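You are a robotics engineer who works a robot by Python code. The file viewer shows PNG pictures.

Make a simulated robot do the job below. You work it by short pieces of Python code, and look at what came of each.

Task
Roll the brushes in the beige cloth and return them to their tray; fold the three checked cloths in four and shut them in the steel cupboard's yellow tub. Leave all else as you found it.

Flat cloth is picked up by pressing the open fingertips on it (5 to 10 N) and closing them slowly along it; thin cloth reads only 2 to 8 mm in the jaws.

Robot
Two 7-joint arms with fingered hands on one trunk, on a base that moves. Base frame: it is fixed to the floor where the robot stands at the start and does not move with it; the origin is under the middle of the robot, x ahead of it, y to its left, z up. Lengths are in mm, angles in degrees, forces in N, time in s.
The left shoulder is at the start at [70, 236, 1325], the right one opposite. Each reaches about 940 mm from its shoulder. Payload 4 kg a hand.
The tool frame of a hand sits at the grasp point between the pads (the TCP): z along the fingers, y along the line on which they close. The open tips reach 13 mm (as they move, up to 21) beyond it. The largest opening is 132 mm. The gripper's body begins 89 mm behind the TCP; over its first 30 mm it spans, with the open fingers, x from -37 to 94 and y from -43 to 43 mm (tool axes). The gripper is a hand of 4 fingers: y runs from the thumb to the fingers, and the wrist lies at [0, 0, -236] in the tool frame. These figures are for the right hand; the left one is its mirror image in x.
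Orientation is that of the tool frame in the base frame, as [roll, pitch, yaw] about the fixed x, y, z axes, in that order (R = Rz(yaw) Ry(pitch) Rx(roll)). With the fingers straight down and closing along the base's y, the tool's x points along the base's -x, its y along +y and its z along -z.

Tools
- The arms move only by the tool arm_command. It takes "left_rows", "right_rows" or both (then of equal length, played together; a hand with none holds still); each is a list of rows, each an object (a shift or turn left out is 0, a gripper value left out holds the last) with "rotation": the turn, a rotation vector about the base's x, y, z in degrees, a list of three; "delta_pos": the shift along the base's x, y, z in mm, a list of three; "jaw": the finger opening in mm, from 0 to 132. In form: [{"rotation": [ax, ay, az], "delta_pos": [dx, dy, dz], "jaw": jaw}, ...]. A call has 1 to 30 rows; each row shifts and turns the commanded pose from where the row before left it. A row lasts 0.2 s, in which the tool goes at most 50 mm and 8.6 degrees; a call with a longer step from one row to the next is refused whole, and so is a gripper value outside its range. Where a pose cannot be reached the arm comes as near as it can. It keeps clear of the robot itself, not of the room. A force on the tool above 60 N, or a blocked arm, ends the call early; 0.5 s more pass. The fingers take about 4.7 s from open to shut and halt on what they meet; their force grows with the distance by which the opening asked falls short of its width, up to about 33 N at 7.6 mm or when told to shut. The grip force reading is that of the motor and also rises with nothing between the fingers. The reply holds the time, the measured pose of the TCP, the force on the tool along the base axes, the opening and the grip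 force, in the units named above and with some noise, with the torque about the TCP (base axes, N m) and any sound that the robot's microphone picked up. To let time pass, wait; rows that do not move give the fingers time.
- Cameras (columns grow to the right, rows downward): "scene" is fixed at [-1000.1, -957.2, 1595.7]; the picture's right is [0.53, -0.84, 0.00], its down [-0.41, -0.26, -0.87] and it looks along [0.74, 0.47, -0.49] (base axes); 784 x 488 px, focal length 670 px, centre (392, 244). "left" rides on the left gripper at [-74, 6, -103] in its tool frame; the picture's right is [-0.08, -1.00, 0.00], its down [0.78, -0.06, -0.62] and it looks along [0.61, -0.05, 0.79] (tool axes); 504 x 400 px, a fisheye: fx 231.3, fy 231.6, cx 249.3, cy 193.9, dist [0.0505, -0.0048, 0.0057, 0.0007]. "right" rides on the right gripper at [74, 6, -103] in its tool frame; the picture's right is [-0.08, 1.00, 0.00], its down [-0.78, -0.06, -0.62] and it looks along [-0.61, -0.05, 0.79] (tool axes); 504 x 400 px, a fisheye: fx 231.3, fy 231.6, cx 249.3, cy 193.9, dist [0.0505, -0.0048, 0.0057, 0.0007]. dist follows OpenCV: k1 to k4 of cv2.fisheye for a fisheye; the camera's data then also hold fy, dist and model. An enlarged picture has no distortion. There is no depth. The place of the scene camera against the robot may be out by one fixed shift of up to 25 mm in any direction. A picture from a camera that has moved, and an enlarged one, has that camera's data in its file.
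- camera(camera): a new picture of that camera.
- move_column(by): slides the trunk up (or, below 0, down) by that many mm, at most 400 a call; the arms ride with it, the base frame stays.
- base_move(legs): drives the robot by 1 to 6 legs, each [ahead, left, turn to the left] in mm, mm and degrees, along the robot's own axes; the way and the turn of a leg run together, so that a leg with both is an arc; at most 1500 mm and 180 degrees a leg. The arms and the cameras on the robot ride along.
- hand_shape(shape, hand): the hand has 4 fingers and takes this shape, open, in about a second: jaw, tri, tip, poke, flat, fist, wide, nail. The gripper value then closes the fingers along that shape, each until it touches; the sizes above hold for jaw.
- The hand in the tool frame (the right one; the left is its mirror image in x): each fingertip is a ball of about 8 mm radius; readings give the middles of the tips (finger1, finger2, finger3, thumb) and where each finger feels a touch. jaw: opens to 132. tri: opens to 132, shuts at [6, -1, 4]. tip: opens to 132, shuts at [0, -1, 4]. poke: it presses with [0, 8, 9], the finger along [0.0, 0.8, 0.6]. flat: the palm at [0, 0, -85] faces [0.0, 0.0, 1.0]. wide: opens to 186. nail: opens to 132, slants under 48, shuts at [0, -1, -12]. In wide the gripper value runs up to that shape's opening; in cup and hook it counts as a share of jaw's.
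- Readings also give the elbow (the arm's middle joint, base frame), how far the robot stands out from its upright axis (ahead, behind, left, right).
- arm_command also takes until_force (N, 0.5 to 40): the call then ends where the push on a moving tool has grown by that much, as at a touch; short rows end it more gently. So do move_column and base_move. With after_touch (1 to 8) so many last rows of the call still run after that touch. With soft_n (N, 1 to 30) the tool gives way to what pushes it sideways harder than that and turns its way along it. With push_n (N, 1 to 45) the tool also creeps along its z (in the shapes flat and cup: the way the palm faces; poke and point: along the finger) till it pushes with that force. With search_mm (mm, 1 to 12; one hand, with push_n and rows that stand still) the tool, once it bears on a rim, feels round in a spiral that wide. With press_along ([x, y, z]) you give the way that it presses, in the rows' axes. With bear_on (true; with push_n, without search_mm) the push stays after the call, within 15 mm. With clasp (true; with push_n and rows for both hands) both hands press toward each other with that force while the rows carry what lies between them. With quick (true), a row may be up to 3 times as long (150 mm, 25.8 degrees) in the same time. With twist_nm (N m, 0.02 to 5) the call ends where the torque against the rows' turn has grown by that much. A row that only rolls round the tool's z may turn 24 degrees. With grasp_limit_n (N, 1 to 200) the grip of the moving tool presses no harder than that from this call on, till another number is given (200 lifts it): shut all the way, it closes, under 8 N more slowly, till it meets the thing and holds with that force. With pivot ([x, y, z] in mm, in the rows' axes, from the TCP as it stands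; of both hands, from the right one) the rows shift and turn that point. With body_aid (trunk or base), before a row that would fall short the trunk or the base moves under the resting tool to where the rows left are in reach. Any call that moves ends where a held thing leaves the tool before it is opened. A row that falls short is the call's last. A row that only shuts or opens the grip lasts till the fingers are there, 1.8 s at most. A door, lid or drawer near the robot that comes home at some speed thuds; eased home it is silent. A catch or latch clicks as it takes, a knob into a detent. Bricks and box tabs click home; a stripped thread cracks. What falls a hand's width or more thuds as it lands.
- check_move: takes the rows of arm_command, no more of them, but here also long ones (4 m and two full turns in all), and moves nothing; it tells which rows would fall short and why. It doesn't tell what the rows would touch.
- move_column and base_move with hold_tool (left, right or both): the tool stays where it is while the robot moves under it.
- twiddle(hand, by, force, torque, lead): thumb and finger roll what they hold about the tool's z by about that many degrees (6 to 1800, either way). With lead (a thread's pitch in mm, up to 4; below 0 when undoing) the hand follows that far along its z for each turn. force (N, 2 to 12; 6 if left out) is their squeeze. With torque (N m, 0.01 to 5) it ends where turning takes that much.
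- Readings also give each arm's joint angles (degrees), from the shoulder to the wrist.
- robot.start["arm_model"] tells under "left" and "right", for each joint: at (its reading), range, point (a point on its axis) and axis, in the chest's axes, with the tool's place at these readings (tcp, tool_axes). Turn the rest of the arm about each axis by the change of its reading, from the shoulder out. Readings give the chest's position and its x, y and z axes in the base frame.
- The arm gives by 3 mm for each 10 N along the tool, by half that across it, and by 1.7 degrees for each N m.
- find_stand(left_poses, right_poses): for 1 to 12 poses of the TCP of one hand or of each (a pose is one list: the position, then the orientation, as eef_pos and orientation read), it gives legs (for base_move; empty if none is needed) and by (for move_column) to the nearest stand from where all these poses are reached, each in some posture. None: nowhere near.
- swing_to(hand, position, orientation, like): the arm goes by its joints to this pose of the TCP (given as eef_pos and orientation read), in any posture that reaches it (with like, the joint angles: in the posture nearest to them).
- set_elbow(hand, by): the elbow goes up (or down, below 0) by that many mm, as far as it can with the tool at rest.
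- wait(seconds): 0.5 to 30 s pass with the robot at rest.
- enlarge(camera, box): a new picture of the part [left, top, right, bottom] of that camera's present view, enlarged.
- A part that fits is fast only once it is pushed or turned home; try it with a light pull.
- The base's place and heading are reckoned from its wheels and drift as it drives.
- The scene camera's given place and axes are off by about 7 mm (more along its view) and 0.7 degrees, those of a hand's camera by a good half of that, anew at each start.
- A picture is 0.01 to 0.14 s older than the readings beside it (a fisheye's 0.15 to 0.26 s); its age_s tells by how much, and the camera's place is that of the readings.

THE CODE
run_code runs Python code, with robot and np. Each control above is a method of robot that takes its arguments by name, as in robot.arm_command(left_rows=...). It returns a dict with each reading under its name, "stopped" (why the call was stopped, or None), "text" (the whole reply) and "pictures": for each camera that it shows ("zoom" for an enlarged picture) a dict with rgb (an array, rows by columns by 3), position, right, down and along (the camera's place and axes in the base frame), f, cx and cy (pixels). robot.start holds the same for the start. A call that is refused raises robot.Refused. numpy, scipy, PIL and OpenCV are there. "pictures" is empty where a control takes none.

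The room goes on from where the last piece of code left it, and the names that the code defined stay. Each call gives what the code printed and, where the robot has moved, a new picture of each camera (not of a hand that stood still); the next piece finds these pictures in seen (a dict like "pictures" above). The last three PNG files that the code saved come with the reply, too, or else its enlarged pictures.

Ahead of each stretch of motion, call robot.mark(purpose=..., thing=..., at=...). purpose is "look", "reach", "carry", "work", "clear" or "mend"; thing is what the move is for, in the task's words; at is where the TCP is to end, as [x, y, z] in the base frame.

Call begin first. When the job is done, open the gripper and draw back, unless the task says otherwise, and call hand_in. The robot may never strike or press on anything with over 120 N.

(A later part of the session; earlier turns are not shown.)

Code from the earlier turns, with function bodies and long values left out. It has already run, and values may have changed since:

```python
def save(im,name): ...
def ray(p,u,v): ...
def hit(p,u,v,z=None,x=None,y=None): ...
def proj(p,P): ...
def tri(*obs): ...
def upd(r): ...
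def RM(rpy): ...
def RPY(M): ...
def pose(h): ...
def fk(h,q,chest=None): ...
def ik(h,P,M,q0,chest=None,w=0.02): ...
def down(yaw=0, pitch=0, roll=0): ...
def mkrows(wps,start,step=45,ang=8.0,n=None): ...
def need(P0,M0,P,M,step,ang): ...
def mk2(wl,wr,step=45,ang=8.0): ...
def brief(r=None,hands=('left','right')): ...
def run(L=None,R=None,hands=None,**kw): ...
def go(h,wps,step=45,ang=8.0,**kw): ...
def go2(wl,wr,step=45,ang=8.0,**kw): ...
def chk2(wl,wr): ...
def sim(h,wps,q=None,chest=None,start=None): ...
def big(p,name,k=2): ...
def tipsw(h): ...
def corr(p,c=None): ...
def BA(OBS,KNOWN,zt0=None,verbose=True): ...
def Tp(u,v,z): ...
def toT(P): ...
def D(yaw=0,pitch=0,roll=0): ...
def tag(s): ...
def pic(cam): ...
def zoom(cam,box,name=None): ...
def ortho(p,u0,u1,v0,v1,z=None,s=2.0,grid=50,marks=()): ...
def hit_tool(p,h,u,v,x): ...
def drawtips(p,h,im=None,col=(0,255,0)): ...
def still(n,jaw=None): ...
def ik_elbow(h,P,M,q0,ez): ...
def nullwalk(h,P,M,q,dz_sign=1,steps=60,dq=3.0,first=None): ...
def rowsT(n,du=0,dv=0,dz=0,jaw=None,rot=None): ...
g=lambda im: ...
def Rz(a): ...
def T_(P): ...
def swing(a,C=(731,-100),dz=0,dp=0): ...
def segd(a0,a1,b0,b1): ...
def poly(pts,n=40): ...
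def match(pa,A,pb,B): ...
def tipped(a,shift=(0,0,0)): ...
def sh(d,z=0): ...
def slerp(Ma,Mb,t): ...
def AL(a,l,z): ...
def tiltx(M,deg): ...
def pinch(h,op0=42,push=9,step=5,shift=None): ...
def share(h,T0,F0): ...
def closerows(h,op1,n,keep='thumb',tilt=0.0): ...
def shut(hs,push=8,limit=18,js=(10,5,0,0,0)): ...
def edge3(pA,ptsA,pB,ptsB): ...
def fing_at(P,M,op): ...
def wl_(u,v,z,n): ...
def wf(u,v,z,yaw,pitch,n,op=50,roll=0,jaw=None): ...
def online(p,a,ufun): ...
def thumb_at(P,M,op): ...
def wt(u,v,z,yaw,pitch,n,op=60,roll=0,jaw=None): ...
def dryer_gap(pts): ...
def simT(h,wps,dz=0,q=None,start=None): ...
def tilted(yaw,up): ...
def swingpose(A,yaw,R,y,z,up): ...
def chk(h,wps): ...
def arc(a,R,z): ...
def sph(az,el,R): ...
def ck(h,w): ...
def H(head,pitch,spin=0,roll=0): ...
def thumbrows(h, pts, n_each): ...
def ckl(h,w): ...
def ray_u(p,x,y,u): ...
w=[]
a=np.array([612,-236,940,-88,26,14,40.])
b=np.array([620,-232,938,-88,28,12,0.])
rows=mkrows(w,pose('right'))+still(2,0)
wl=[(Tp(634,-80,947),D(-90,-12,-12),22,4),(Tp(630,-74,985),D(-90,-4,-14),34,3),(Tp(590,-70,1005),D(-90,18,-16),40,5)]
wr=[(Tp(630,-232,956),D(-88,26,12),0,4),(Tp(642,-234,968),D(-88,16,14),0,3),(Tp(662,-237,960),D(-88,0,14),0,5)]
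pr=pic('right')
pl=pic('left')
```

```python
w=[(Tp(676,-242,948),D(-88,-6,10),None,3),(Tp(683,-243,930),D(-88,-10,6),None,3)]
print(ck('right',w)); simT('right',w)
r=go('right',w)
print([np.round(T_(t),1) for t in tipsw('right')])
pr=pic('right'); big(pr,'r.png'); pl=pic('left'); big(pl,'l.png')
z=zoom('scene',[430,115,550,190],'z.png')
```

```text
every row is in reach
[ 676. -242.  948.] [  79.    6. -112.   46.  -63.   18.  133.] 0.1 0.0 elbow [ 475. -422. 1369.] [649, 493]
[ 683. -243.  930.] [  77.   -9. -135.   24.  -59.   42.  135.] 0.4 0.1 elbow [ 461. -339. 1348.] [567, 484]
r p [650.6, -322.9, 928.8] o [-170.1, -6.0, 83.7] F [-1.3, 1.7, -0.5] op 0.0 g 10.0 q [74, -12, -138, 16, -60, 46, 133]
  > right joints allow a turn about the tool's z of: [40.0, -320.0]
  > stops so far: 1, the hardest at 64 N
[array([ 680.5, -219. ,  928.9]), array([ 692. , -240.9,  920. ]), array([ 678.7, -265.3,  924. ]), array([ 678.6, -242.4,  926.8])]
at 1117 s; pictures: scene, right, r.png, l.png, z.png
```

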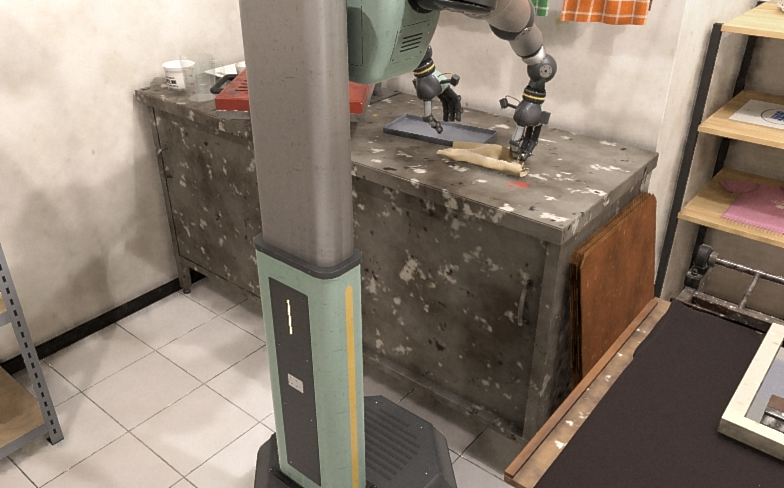

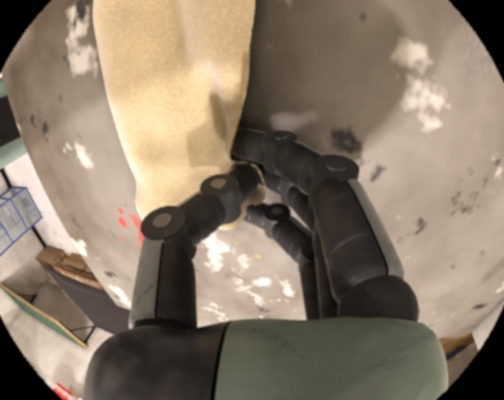

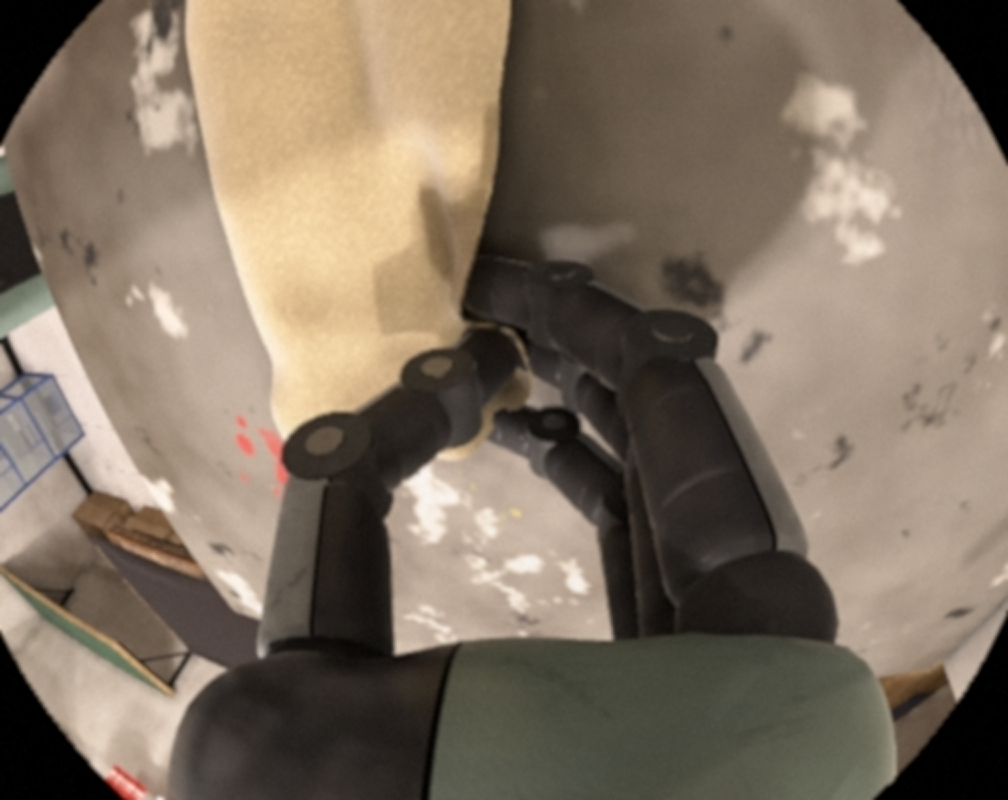

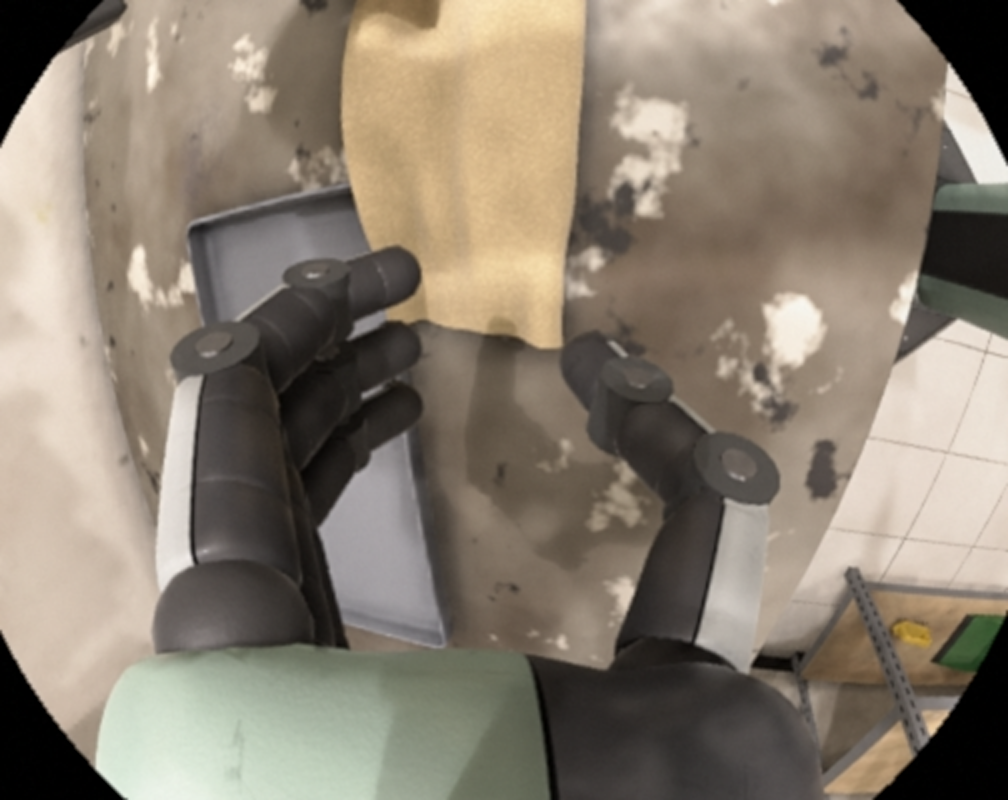

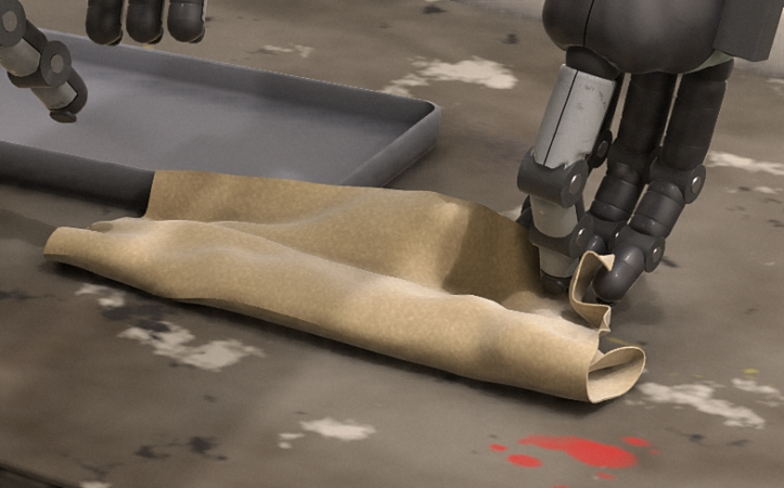

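```python
robot.mark(purpose="clear",thing="beige cloth",at=list(map(float,Tp(625,-295,990))))
w=[(Tp(684,-243,930),D(-88,-8,6),20,4),(Tp(682,-246,965),D(-88,-3,8),30,3),(Tp(622,-295,990),D(-90,0,8),60,5)]
print(ck('right',w))
r=go('right',w)
print([l for l in r['text'].split('\n') if l.startswith(('stands','robot x','chest','trunk'))])
pr=pic('right'); big(pr,'r.png'); pl=pic('left'); big(pl,'l.png')
z=zoom('scene',[430,125,540,193],'z.png')
```

```text
every row is in reach
r p [580.6, -368.0, 991.0] o [179.9, -8.2, 83.4] F [-1.4, 1.7, -0.4] op 59.2 g 0.0 q [79, 28, -100, 83, -67, -3, 144]
  > right joints allow a turn about the tool's z of: [30.0, -340.0]
  > stops so far: 1, the hardest at 64 N
['trunk travel left (down, up): [-929.0, 11.0]', 'robot x, y, heading: [35.4, -187.7, -6.4]', 'stands out: [630.0, 290.0, 520.0, 450.0]', 'chest position: [43.6, -188.5, 1449.4]', 'chest axes: [[0.9938, -0.1114, -0.0041], [0.1114, 0.9938, -0.0004], [0.0041, 0.0, 1.0]]']
at 1120 s; pictures: scene, right, r.png, l.png, z.png
```

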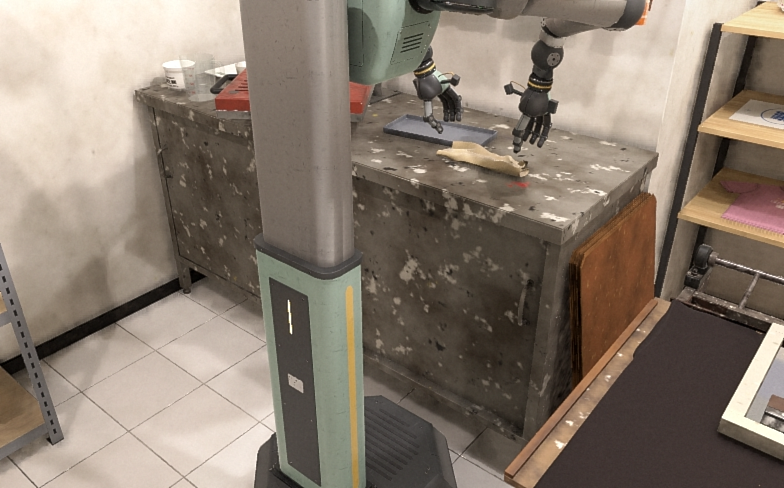

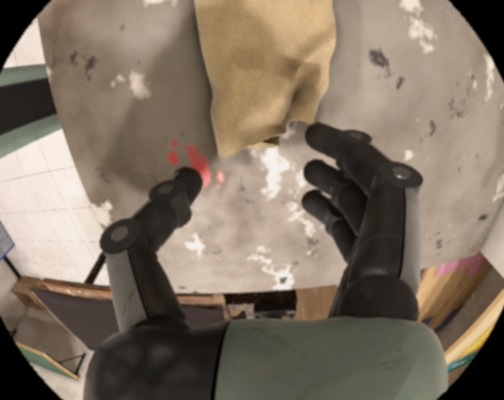

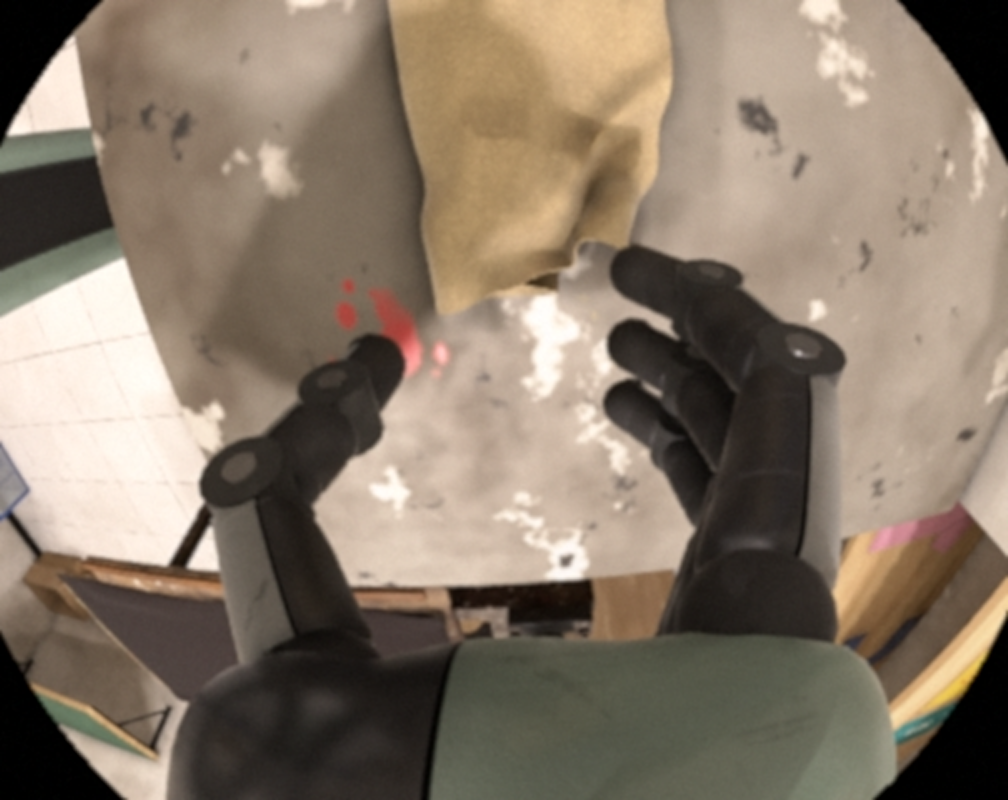

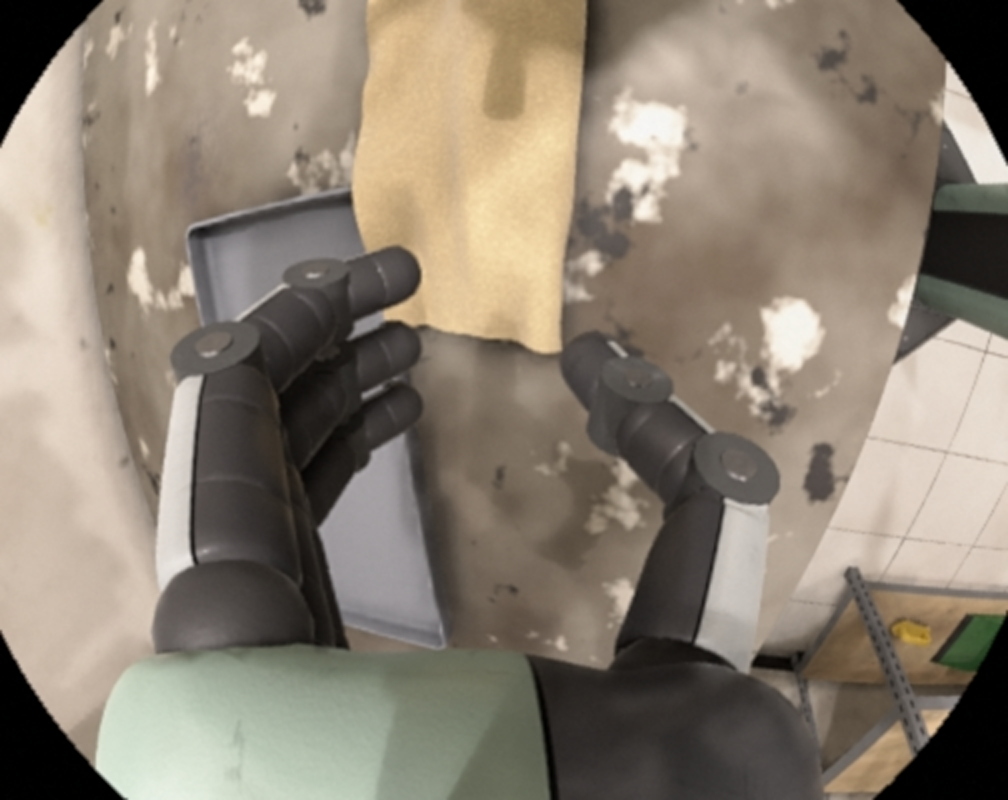

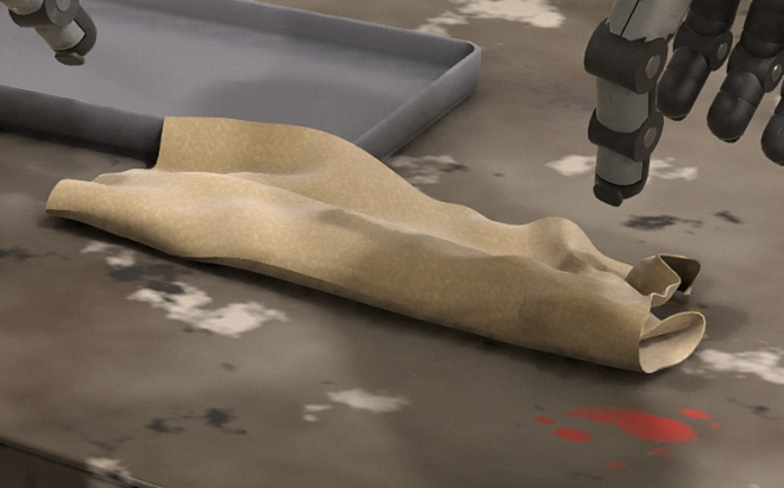

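```python
save(ortho(pr,540,720,-340,-140,z=912,s=4,grid=20),'o1.png')
save(ortho(pl,540,860,-200,240,z=914,s=2.5,grid=20),'o2.png')
z=zoom('scene',[495,150,540,185],'z.png')
```

```text
at 1120 s; pictures: o1.png, o2.png, z.png
```

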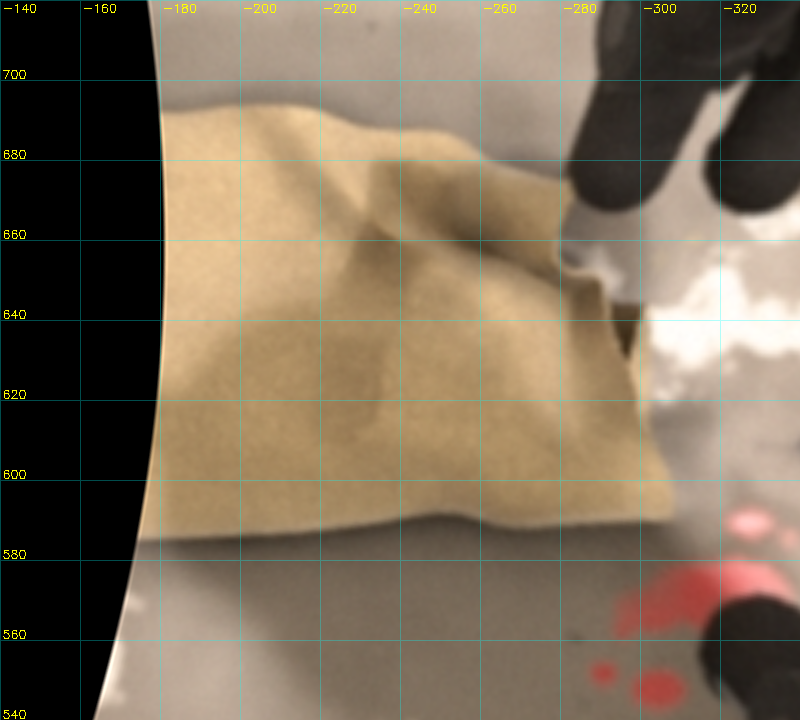

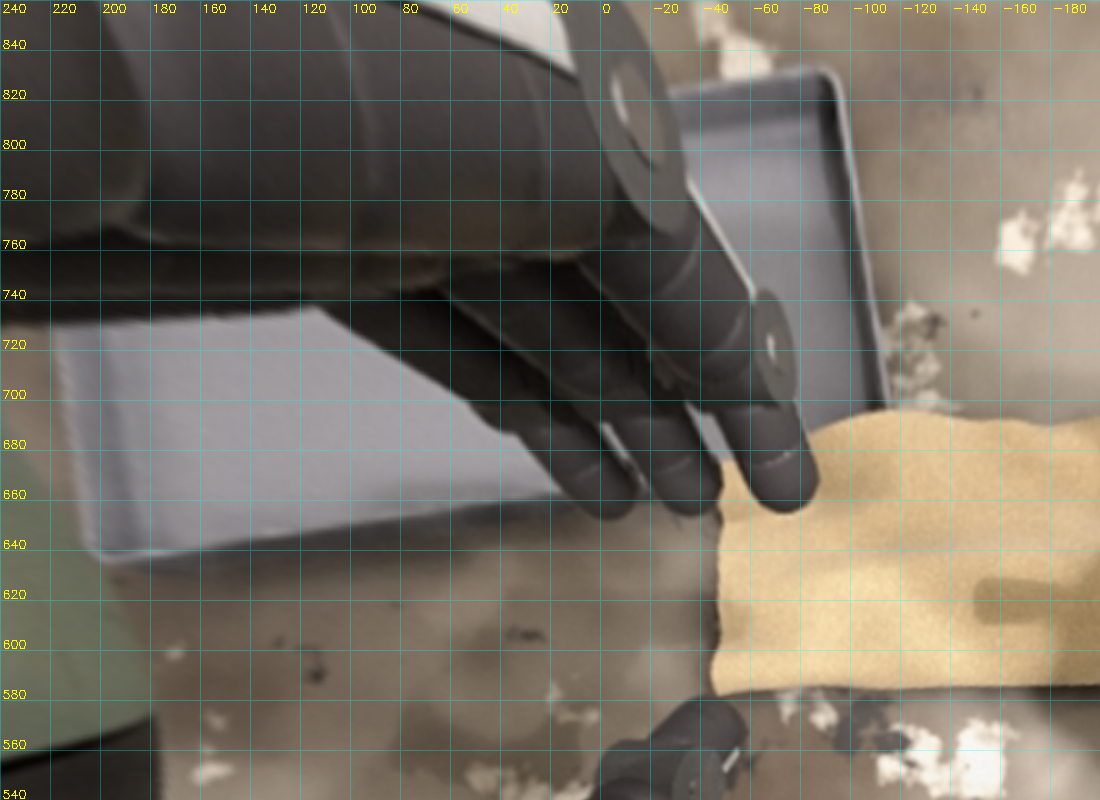

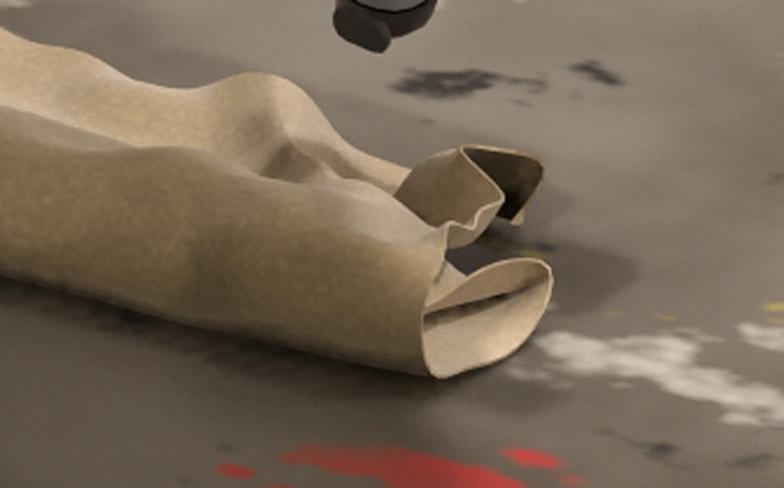

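```python
robot.mark(purpose="reach",thing="rolled brushes",at=list(map(float,Tp(614,-60,916))))
r=upd(robot.hand_shape(shape='tip',hand='left')); r=upd(robot.hand_shape(shape='tip',hand='right'))
brief(r)
for h in ['left','right']:
    P,M=pose(h); print(h,[np.round(M.T@(t-P)) for t in tipsw(h)])
z=zoom('scene',[390,60,590,185],'z.png')
```

```text
l p [576.2, -139.3, 1005.4] o [161.8, 14.9, 78.3] F [-0.2, 0.3, 0.4] op 132.0 g 0.1 q [71, 43, -95, 108, -53, -25, 141]
r p [579.8, -367.9, 991.1] o [-180.0, -8.2, 83.4] F [-1.2, 1.7, -0.1] op 131.2 g 0.0 q [79, 28, -100, 83, -67, -3, 144]
  > stops so far: 1, the hardest at 64 N
left [array([-23., 101., -11.]), array([-0., 73.,  5.]), array([ 23., 103., -12.]), array([ -1., -75.,   4.])]
right [array([ 23., 101., -11.]), array([-0., 73.,  4.]), array([-22., 100., -10.]), array([  0., -71.,   5.])]
at 1122 s; pictures: scene, right, left, z.png
```

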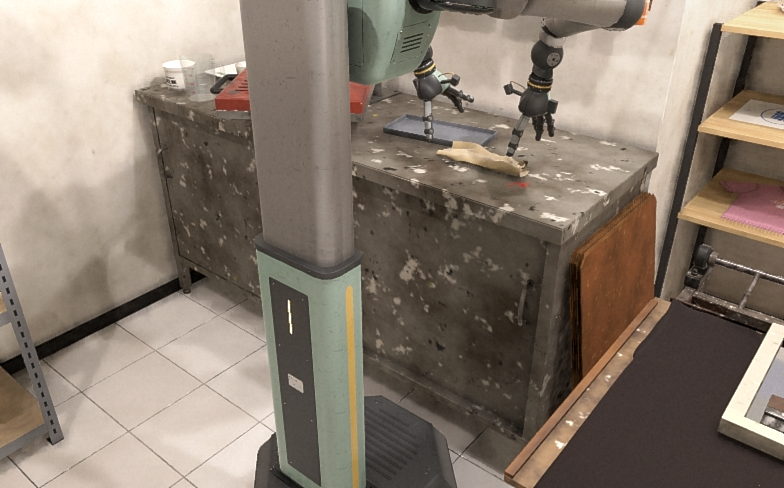

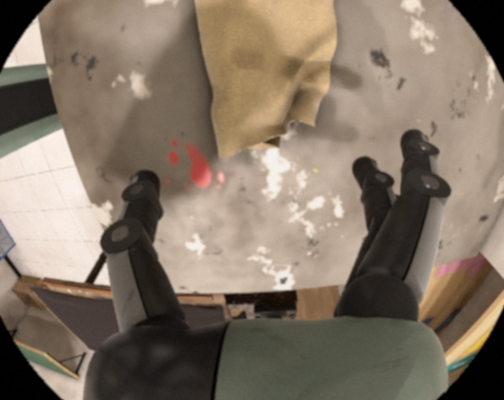

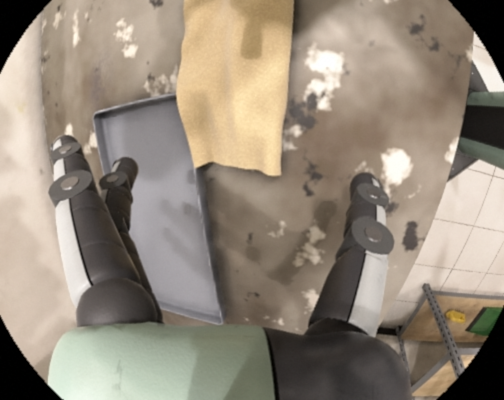

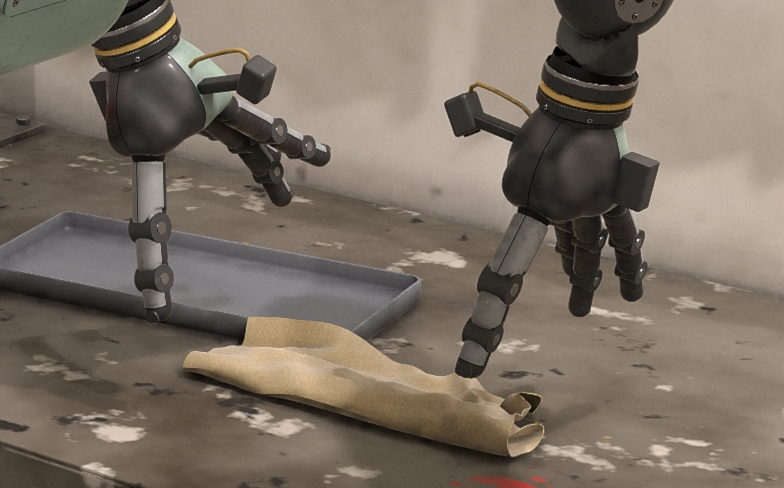

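```python
wl=[(Tp(610,-58,975),D(-90,6,-8),62,7),(Tp(613,-58,948),D(-90,0,-5),62,5)]
wr=[(Tp(619,-293,975),D(-90,0,6),62,7),(Tp(618,-292,948),D(-90,0,5),62,5)]
print(chk2(wl,wr)['text'][:60]); simT('left',wl); simT('right',wr)
r=go2(wl,wr)
for h in ['left','right']: print(T_(pose(h)[0]),[np.round(T_(t)) for t in tipsw(h)])
pr=pic('right'); pl=pic('left')
save(ortho(pr,540,720,-340,-200,z=912,s=4,grid=20),'o1.png')
save(ortho(pl,540,720,-150,0,z=912,s=4,grid=20),'o2.png')
z=zoom('scene',[420,110,560,197],'z.png')
```

```text
every row is in reach
left fingertips at the last pose, as now bent (base frame): [[700.0, -166.0, 961.0], [676.0, -141.0, 942.0], [707.0, -120.0, 957.0], [527.0, -123.0, 943.0]]
right fingertips at the last pose, as now bent (base frame): [[682.0, -355.0, 961.0], [651.0, -373.0, 943.0], [675.0, -400.0, 956.0], [507.0, -355.0, 943.0]]
every row is in reach
left fingertips at the last pose, as n
[610. -58. 975.] [ 74.  32. -96.  89. -65. -14. 143.] 0.0 0.0 elbow [ 429.  213. 1359.] [316, 236]
[613. -58. 948.] [ 73.  25. -98.  77. -68.  -8. 140.] 0.0 0.0 elbow [ 444.  176. 1350.] [308, 233]
[ 619. -293.  975.] [  78.   26. -101.   80.  -67.   -4.  144.] 0.0 0.0 elbow [ 455. -536. 1376.] [742, 504]
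[ 618. -292.  948.] [  76.   24. -102.   77.  -65.   -6.  143.] 0.0 0.0 elbow [ 455. -525. 1363.] [731, 491]
l p [602.2, -132.4, 947.7] o [179.9, 5.1, 82.9] F [-0.2, 0.3, 0.6] op 61.2 g 0.1 q [73, 25, -97, 78, -69, -9, 140]
r p [578.5, -364.0, 947.7] o [-180.0, -5.4, 83.1] F [-1.2, 1.7, 0.2] op 62.5 g 0.0 q [76, 24, -103, 78, -65, -6, 144]
  > left joints allow a turn about the tool's z of: [330.0, -40.0]
  > right joints allow a turn about the tool's z of: [30.0, -340.0]
  > stops so far: 1, the hardest at 64 N
[613.7 -59.1 947.7] [array([716., -81., 962.]), array([652., -60., 943.]), array([715., -36., 956.]), array([574., -59., 943.])]
[ 618.  -291.9  947.7] [array([ 718., -270.,  960.]), array([ 657., -291.,  943.]), array([ 716., -315.,  954.]), array([ 577., -291.,  944.])]
at 1125 s; pictures: scene, right, left, o1.png, o2.png, z.png
```

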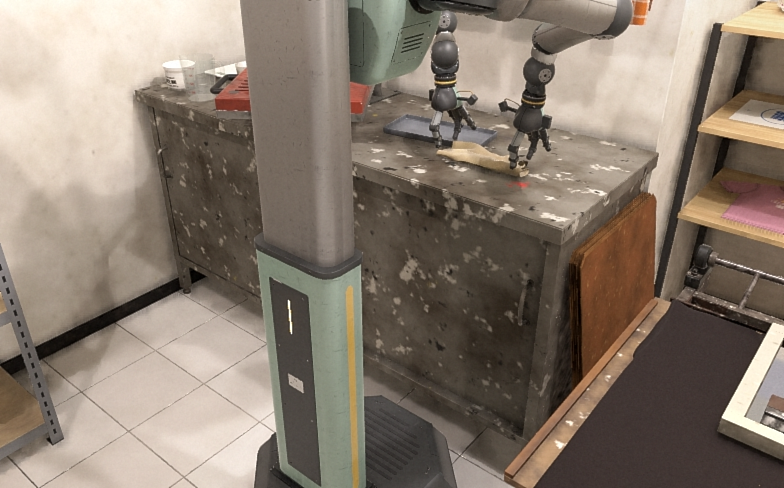

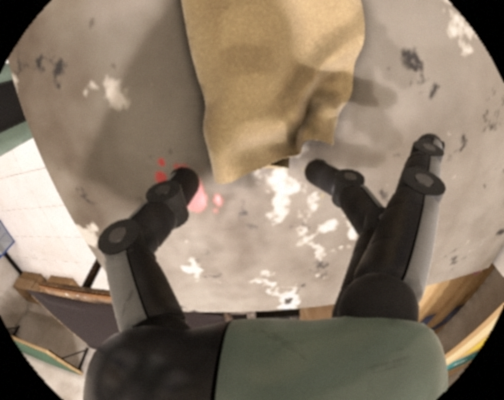

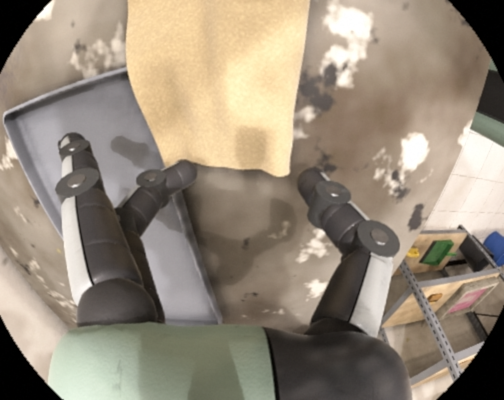

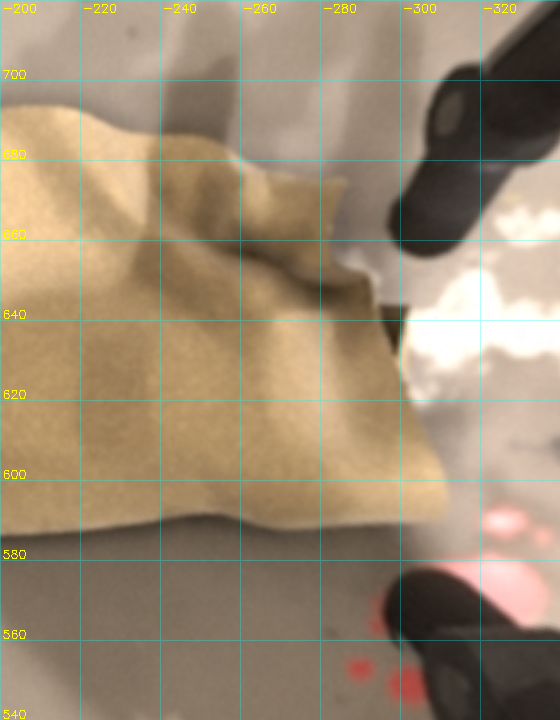

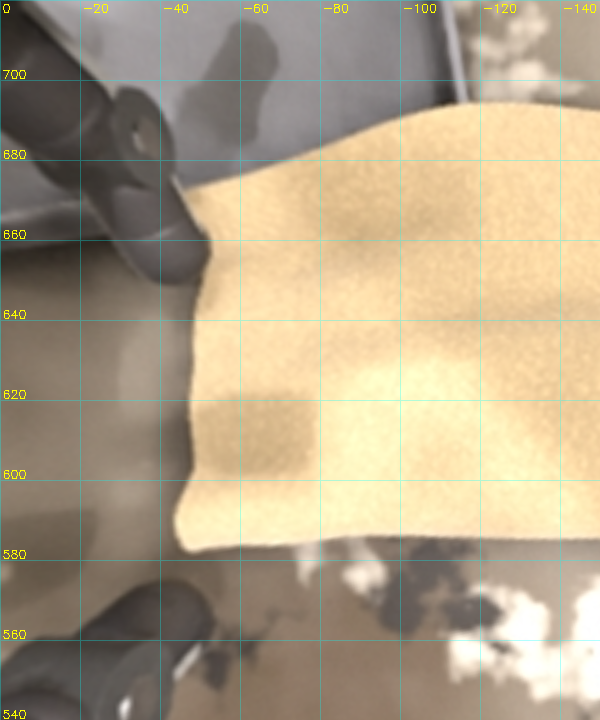

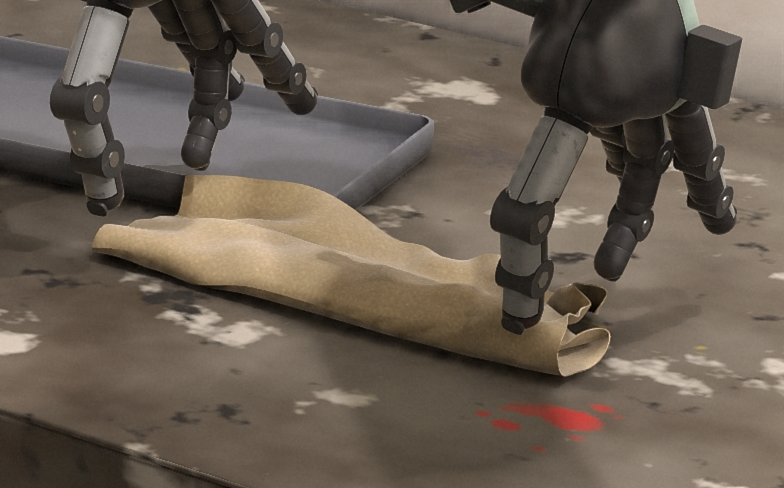

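```python
wl=[(Tp(613,-63,930),D(-90,0,-4),62,3),(Tp(613,-63,917.5),D(-90,0,-4),62,3)]
wr=[(Tp(618,-287,930),D(-90,0,4),62,3),(Tp(618,-286,918.5),D(-90,0,4),62,3)]
r=go2(wl,wr)
r=run(L=still(2),push_n=5,grasp_limit_n=8)
r=run(L=closerows('left',26,9,keep=None),push_n=5)
for h in ['left','right']: print(T_(pose(h)[0]),[np.round(T_(t)) for t in tipsw(h)])
pr=pic('right'); big(pr,'r.png'); pl=pic('left'); big(pl,'l.png')
z=zoom('scene',[420,120,550,200],'z.png')
```

```text
l p [601.1, -136.1, 917.2] o [-180.0, 4.2, 83.2] F [-0.7, 0.2, 2.4] op 61.5 g 0.0 q [71, 23, -100, 73, -65, -9, 139]
r p [578.8, -358.4, 919.3] o [-179.9, -3.6, 83.1] F [-1.3, 1.7, -0.2] op 62.5 g 0.0 q [74, 21, -104, 73, -64, -7, 143]
  > left joints allow a turn about the tool's z of: [330.0, -40.0]
  > right joints allow a turn about the tool's z of: [40.0, -340.0]
  > stops so far: 1, the hardest at 64 N
l p [601.2, -135.9, 916.7] o [179.7, 4.2, 83.2] F [-0.9, 0.3, 5.2] op 61.8 g 0.0 q [71, 23, -100, 73, -65, -10, 139]
  > left joints allow a turn about the tool's z of: [330.0, -40.0]
  > stops so far: 1, the hardest at 64 N
l p [602.4, -135.8, 916.0] o [180.0, 4.2, 83.2] F [0.5, 0.7, 7.4] op 23.2 g 0.1 q [71, 22, -99, 73, -65, -9, 138]
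  > left joints allow a turn about the tool's z of: [330.0, -40.0]
  > stops so far: 1, the hardest at 64 N
[614.4 -62.4 916. ] [array([715., -83., 928.]), array([632., -63., 912.]), array([712., -38., 922.]), array([594., -62., 914.])]
[ 617.6 -286.4  918.5] [array([ 719., -265.,  932.]), array([ 656., -286.,  913.]), array([ 713., -310.,  923.]), array([ 576., -286.,  915.])]
at 1134 s; pictures: scene, right, left, r.png, l.png, z.png
```

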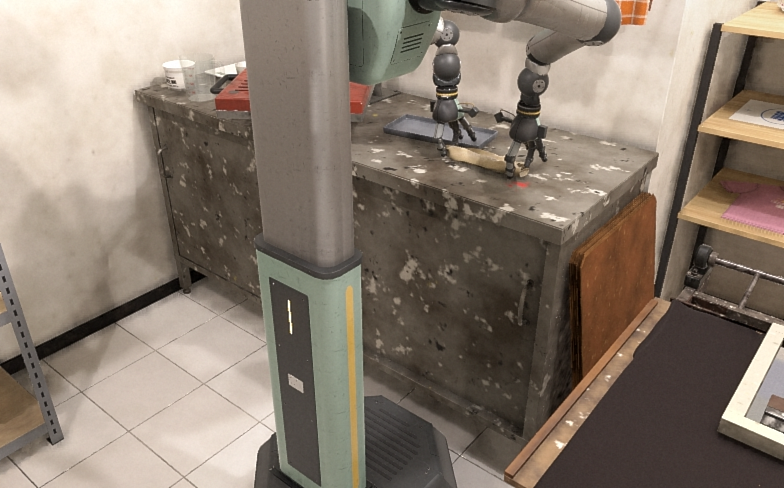

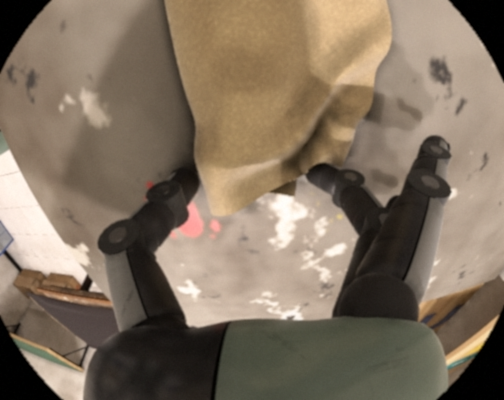

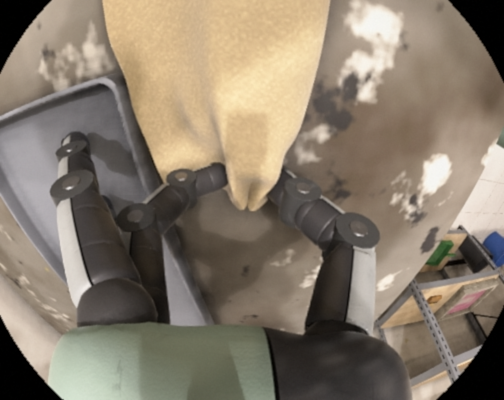

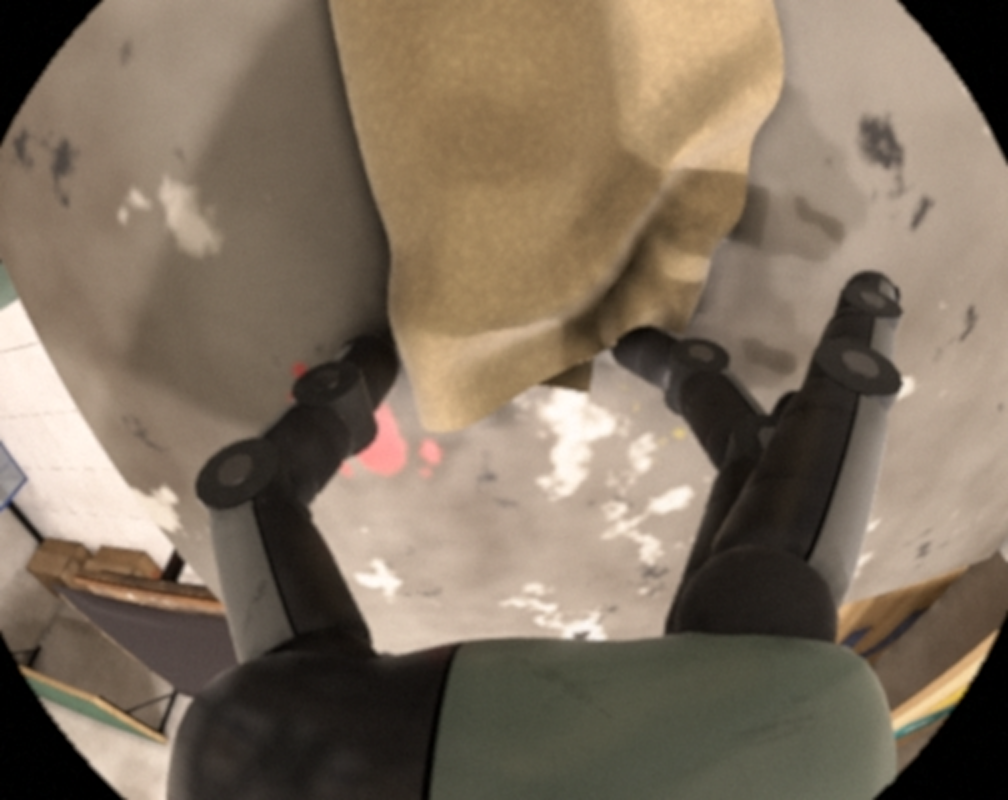

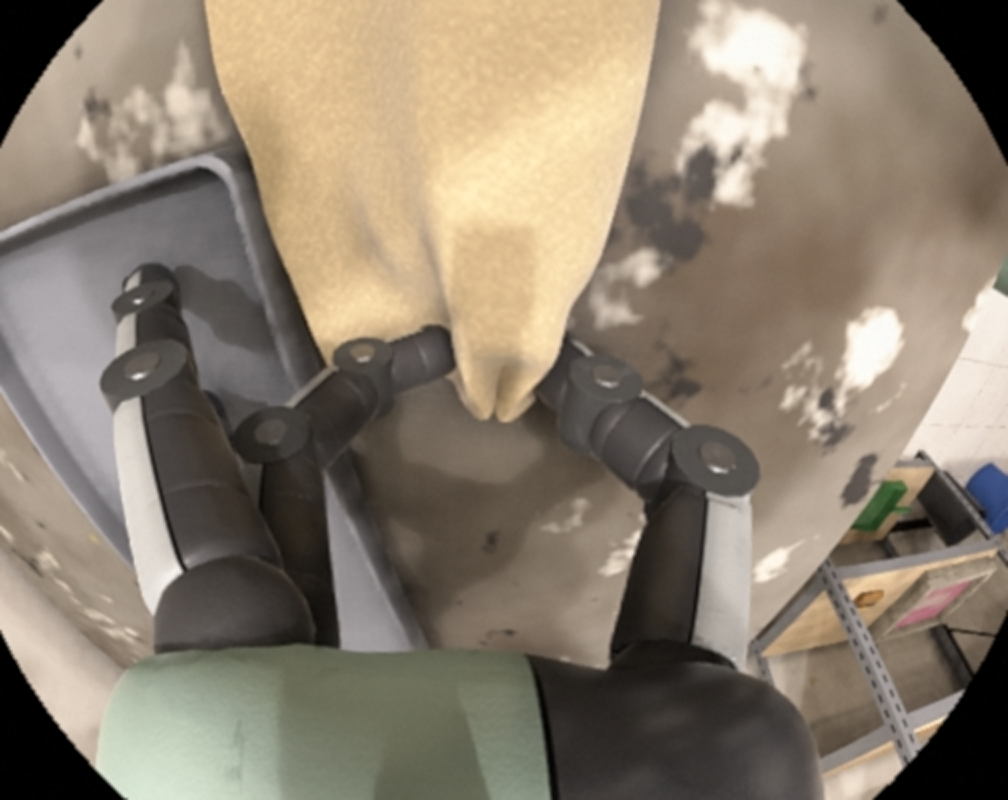

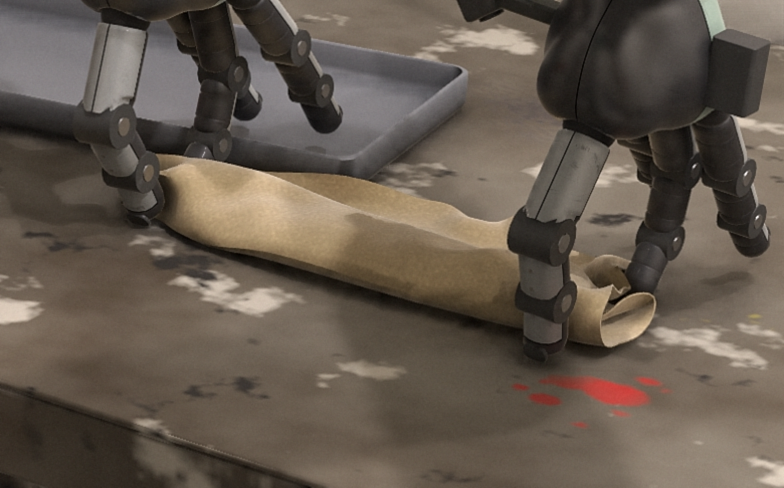

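```python
r=run(L=closerows('left',12,4,keep=None),push_n=5,grasp_limit_n=9)
r=shut(['left'],push=4,limit=9,js=(8,4,0,0,0))
r=run(R=still(2),push_n=5,grasp_limit_n=9)
r=run(R=closerows('right',12,12,keep=None),push_n=5)
r=shut(['right'],push=4,limit=9,js=(8,4,0,0,0))
for h in ['left','right']: print(T_(pose(h)[0]),[np.round(T_(t)) for t in tipsw(h)])
pr=pic('right'); big(pr,'r.png'); pl=pic('left'); big(pl,'l.png')
z=zoom('scene',[420,120,550,200],'z.png')
```

```text
l p [601.2, -135.9, 915.4] o [-179.9, 4.2, 83.2] F [-1.0, 0.3, 5.7] op 11.0 g 2.5 q [71, 22, -99, 73, -66, -9, 138]
  > left joints allow a turn about the tool's z of: [330.0, -40.0]
  > stops so far: 1, the hardest at 64 N
l p [601.7, -136.0, 915.6] o [179.8, 4.2, 83.2] F [-0.3, 0.4, 5.2] op 9.2 g 9.1 q [71, 22, -99, 73, -65, -10, 139]
  > left joints allow a turn about the tool's z of: [330.0, -40.0]
  > stops so far: 1, the hardest at 64 N
r p [578.7, -358.3, 916.6] o [179.9, -3.5, 83.1] F [-1.4, 0.8, 2.6] op 62.5 g 0.1 q [74, 20, -104, 72, -63, -7, 142]
  > right joints allow a turn about the tool's z of: [40.0, -340.0]
  > stops so far: 1, the hardest at 64 N
r p [578.2, -358.6, 915.4] o [-179.8, -3.5, 83.1] F [-3.0, 1.3, 6.7] op 10.2 g 1.8 q [73, 20, -104, 72, -64, -6, 142]
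  > right joints allow a turn about the tool's z of: [40.0, -340.0]
  > stops so far: 1, the hardest at 64 N
r p [578.3, -358.4, 915.9] o [-179.9, -3.5, 83.1] F [-1.6, 1.3, 2.3] op 7.0 g 9.1 q [74, 20, -104, 72, -64, -7, 142]
  > right joints allow a turn about the tool's z of: [40.0, -340.0]
  > stops so far: 1, the hardest at 64 N
[614.  -62.7 915.6] [array([692., -86., 915.]), array([622., -63., 913.]), array([697., -40., 912.]), array([602., -63., 913.])]
[ 617.2 -286.3  915.9] [array([ 695., -263.,  915.]), array([ 624., -286.,  912.]), array([ 695., -310.,  910.]), array([ 606., -287.,  914.])]
at 1147 s; pictures: scene, right, left, r.png, l.png, z.png
```

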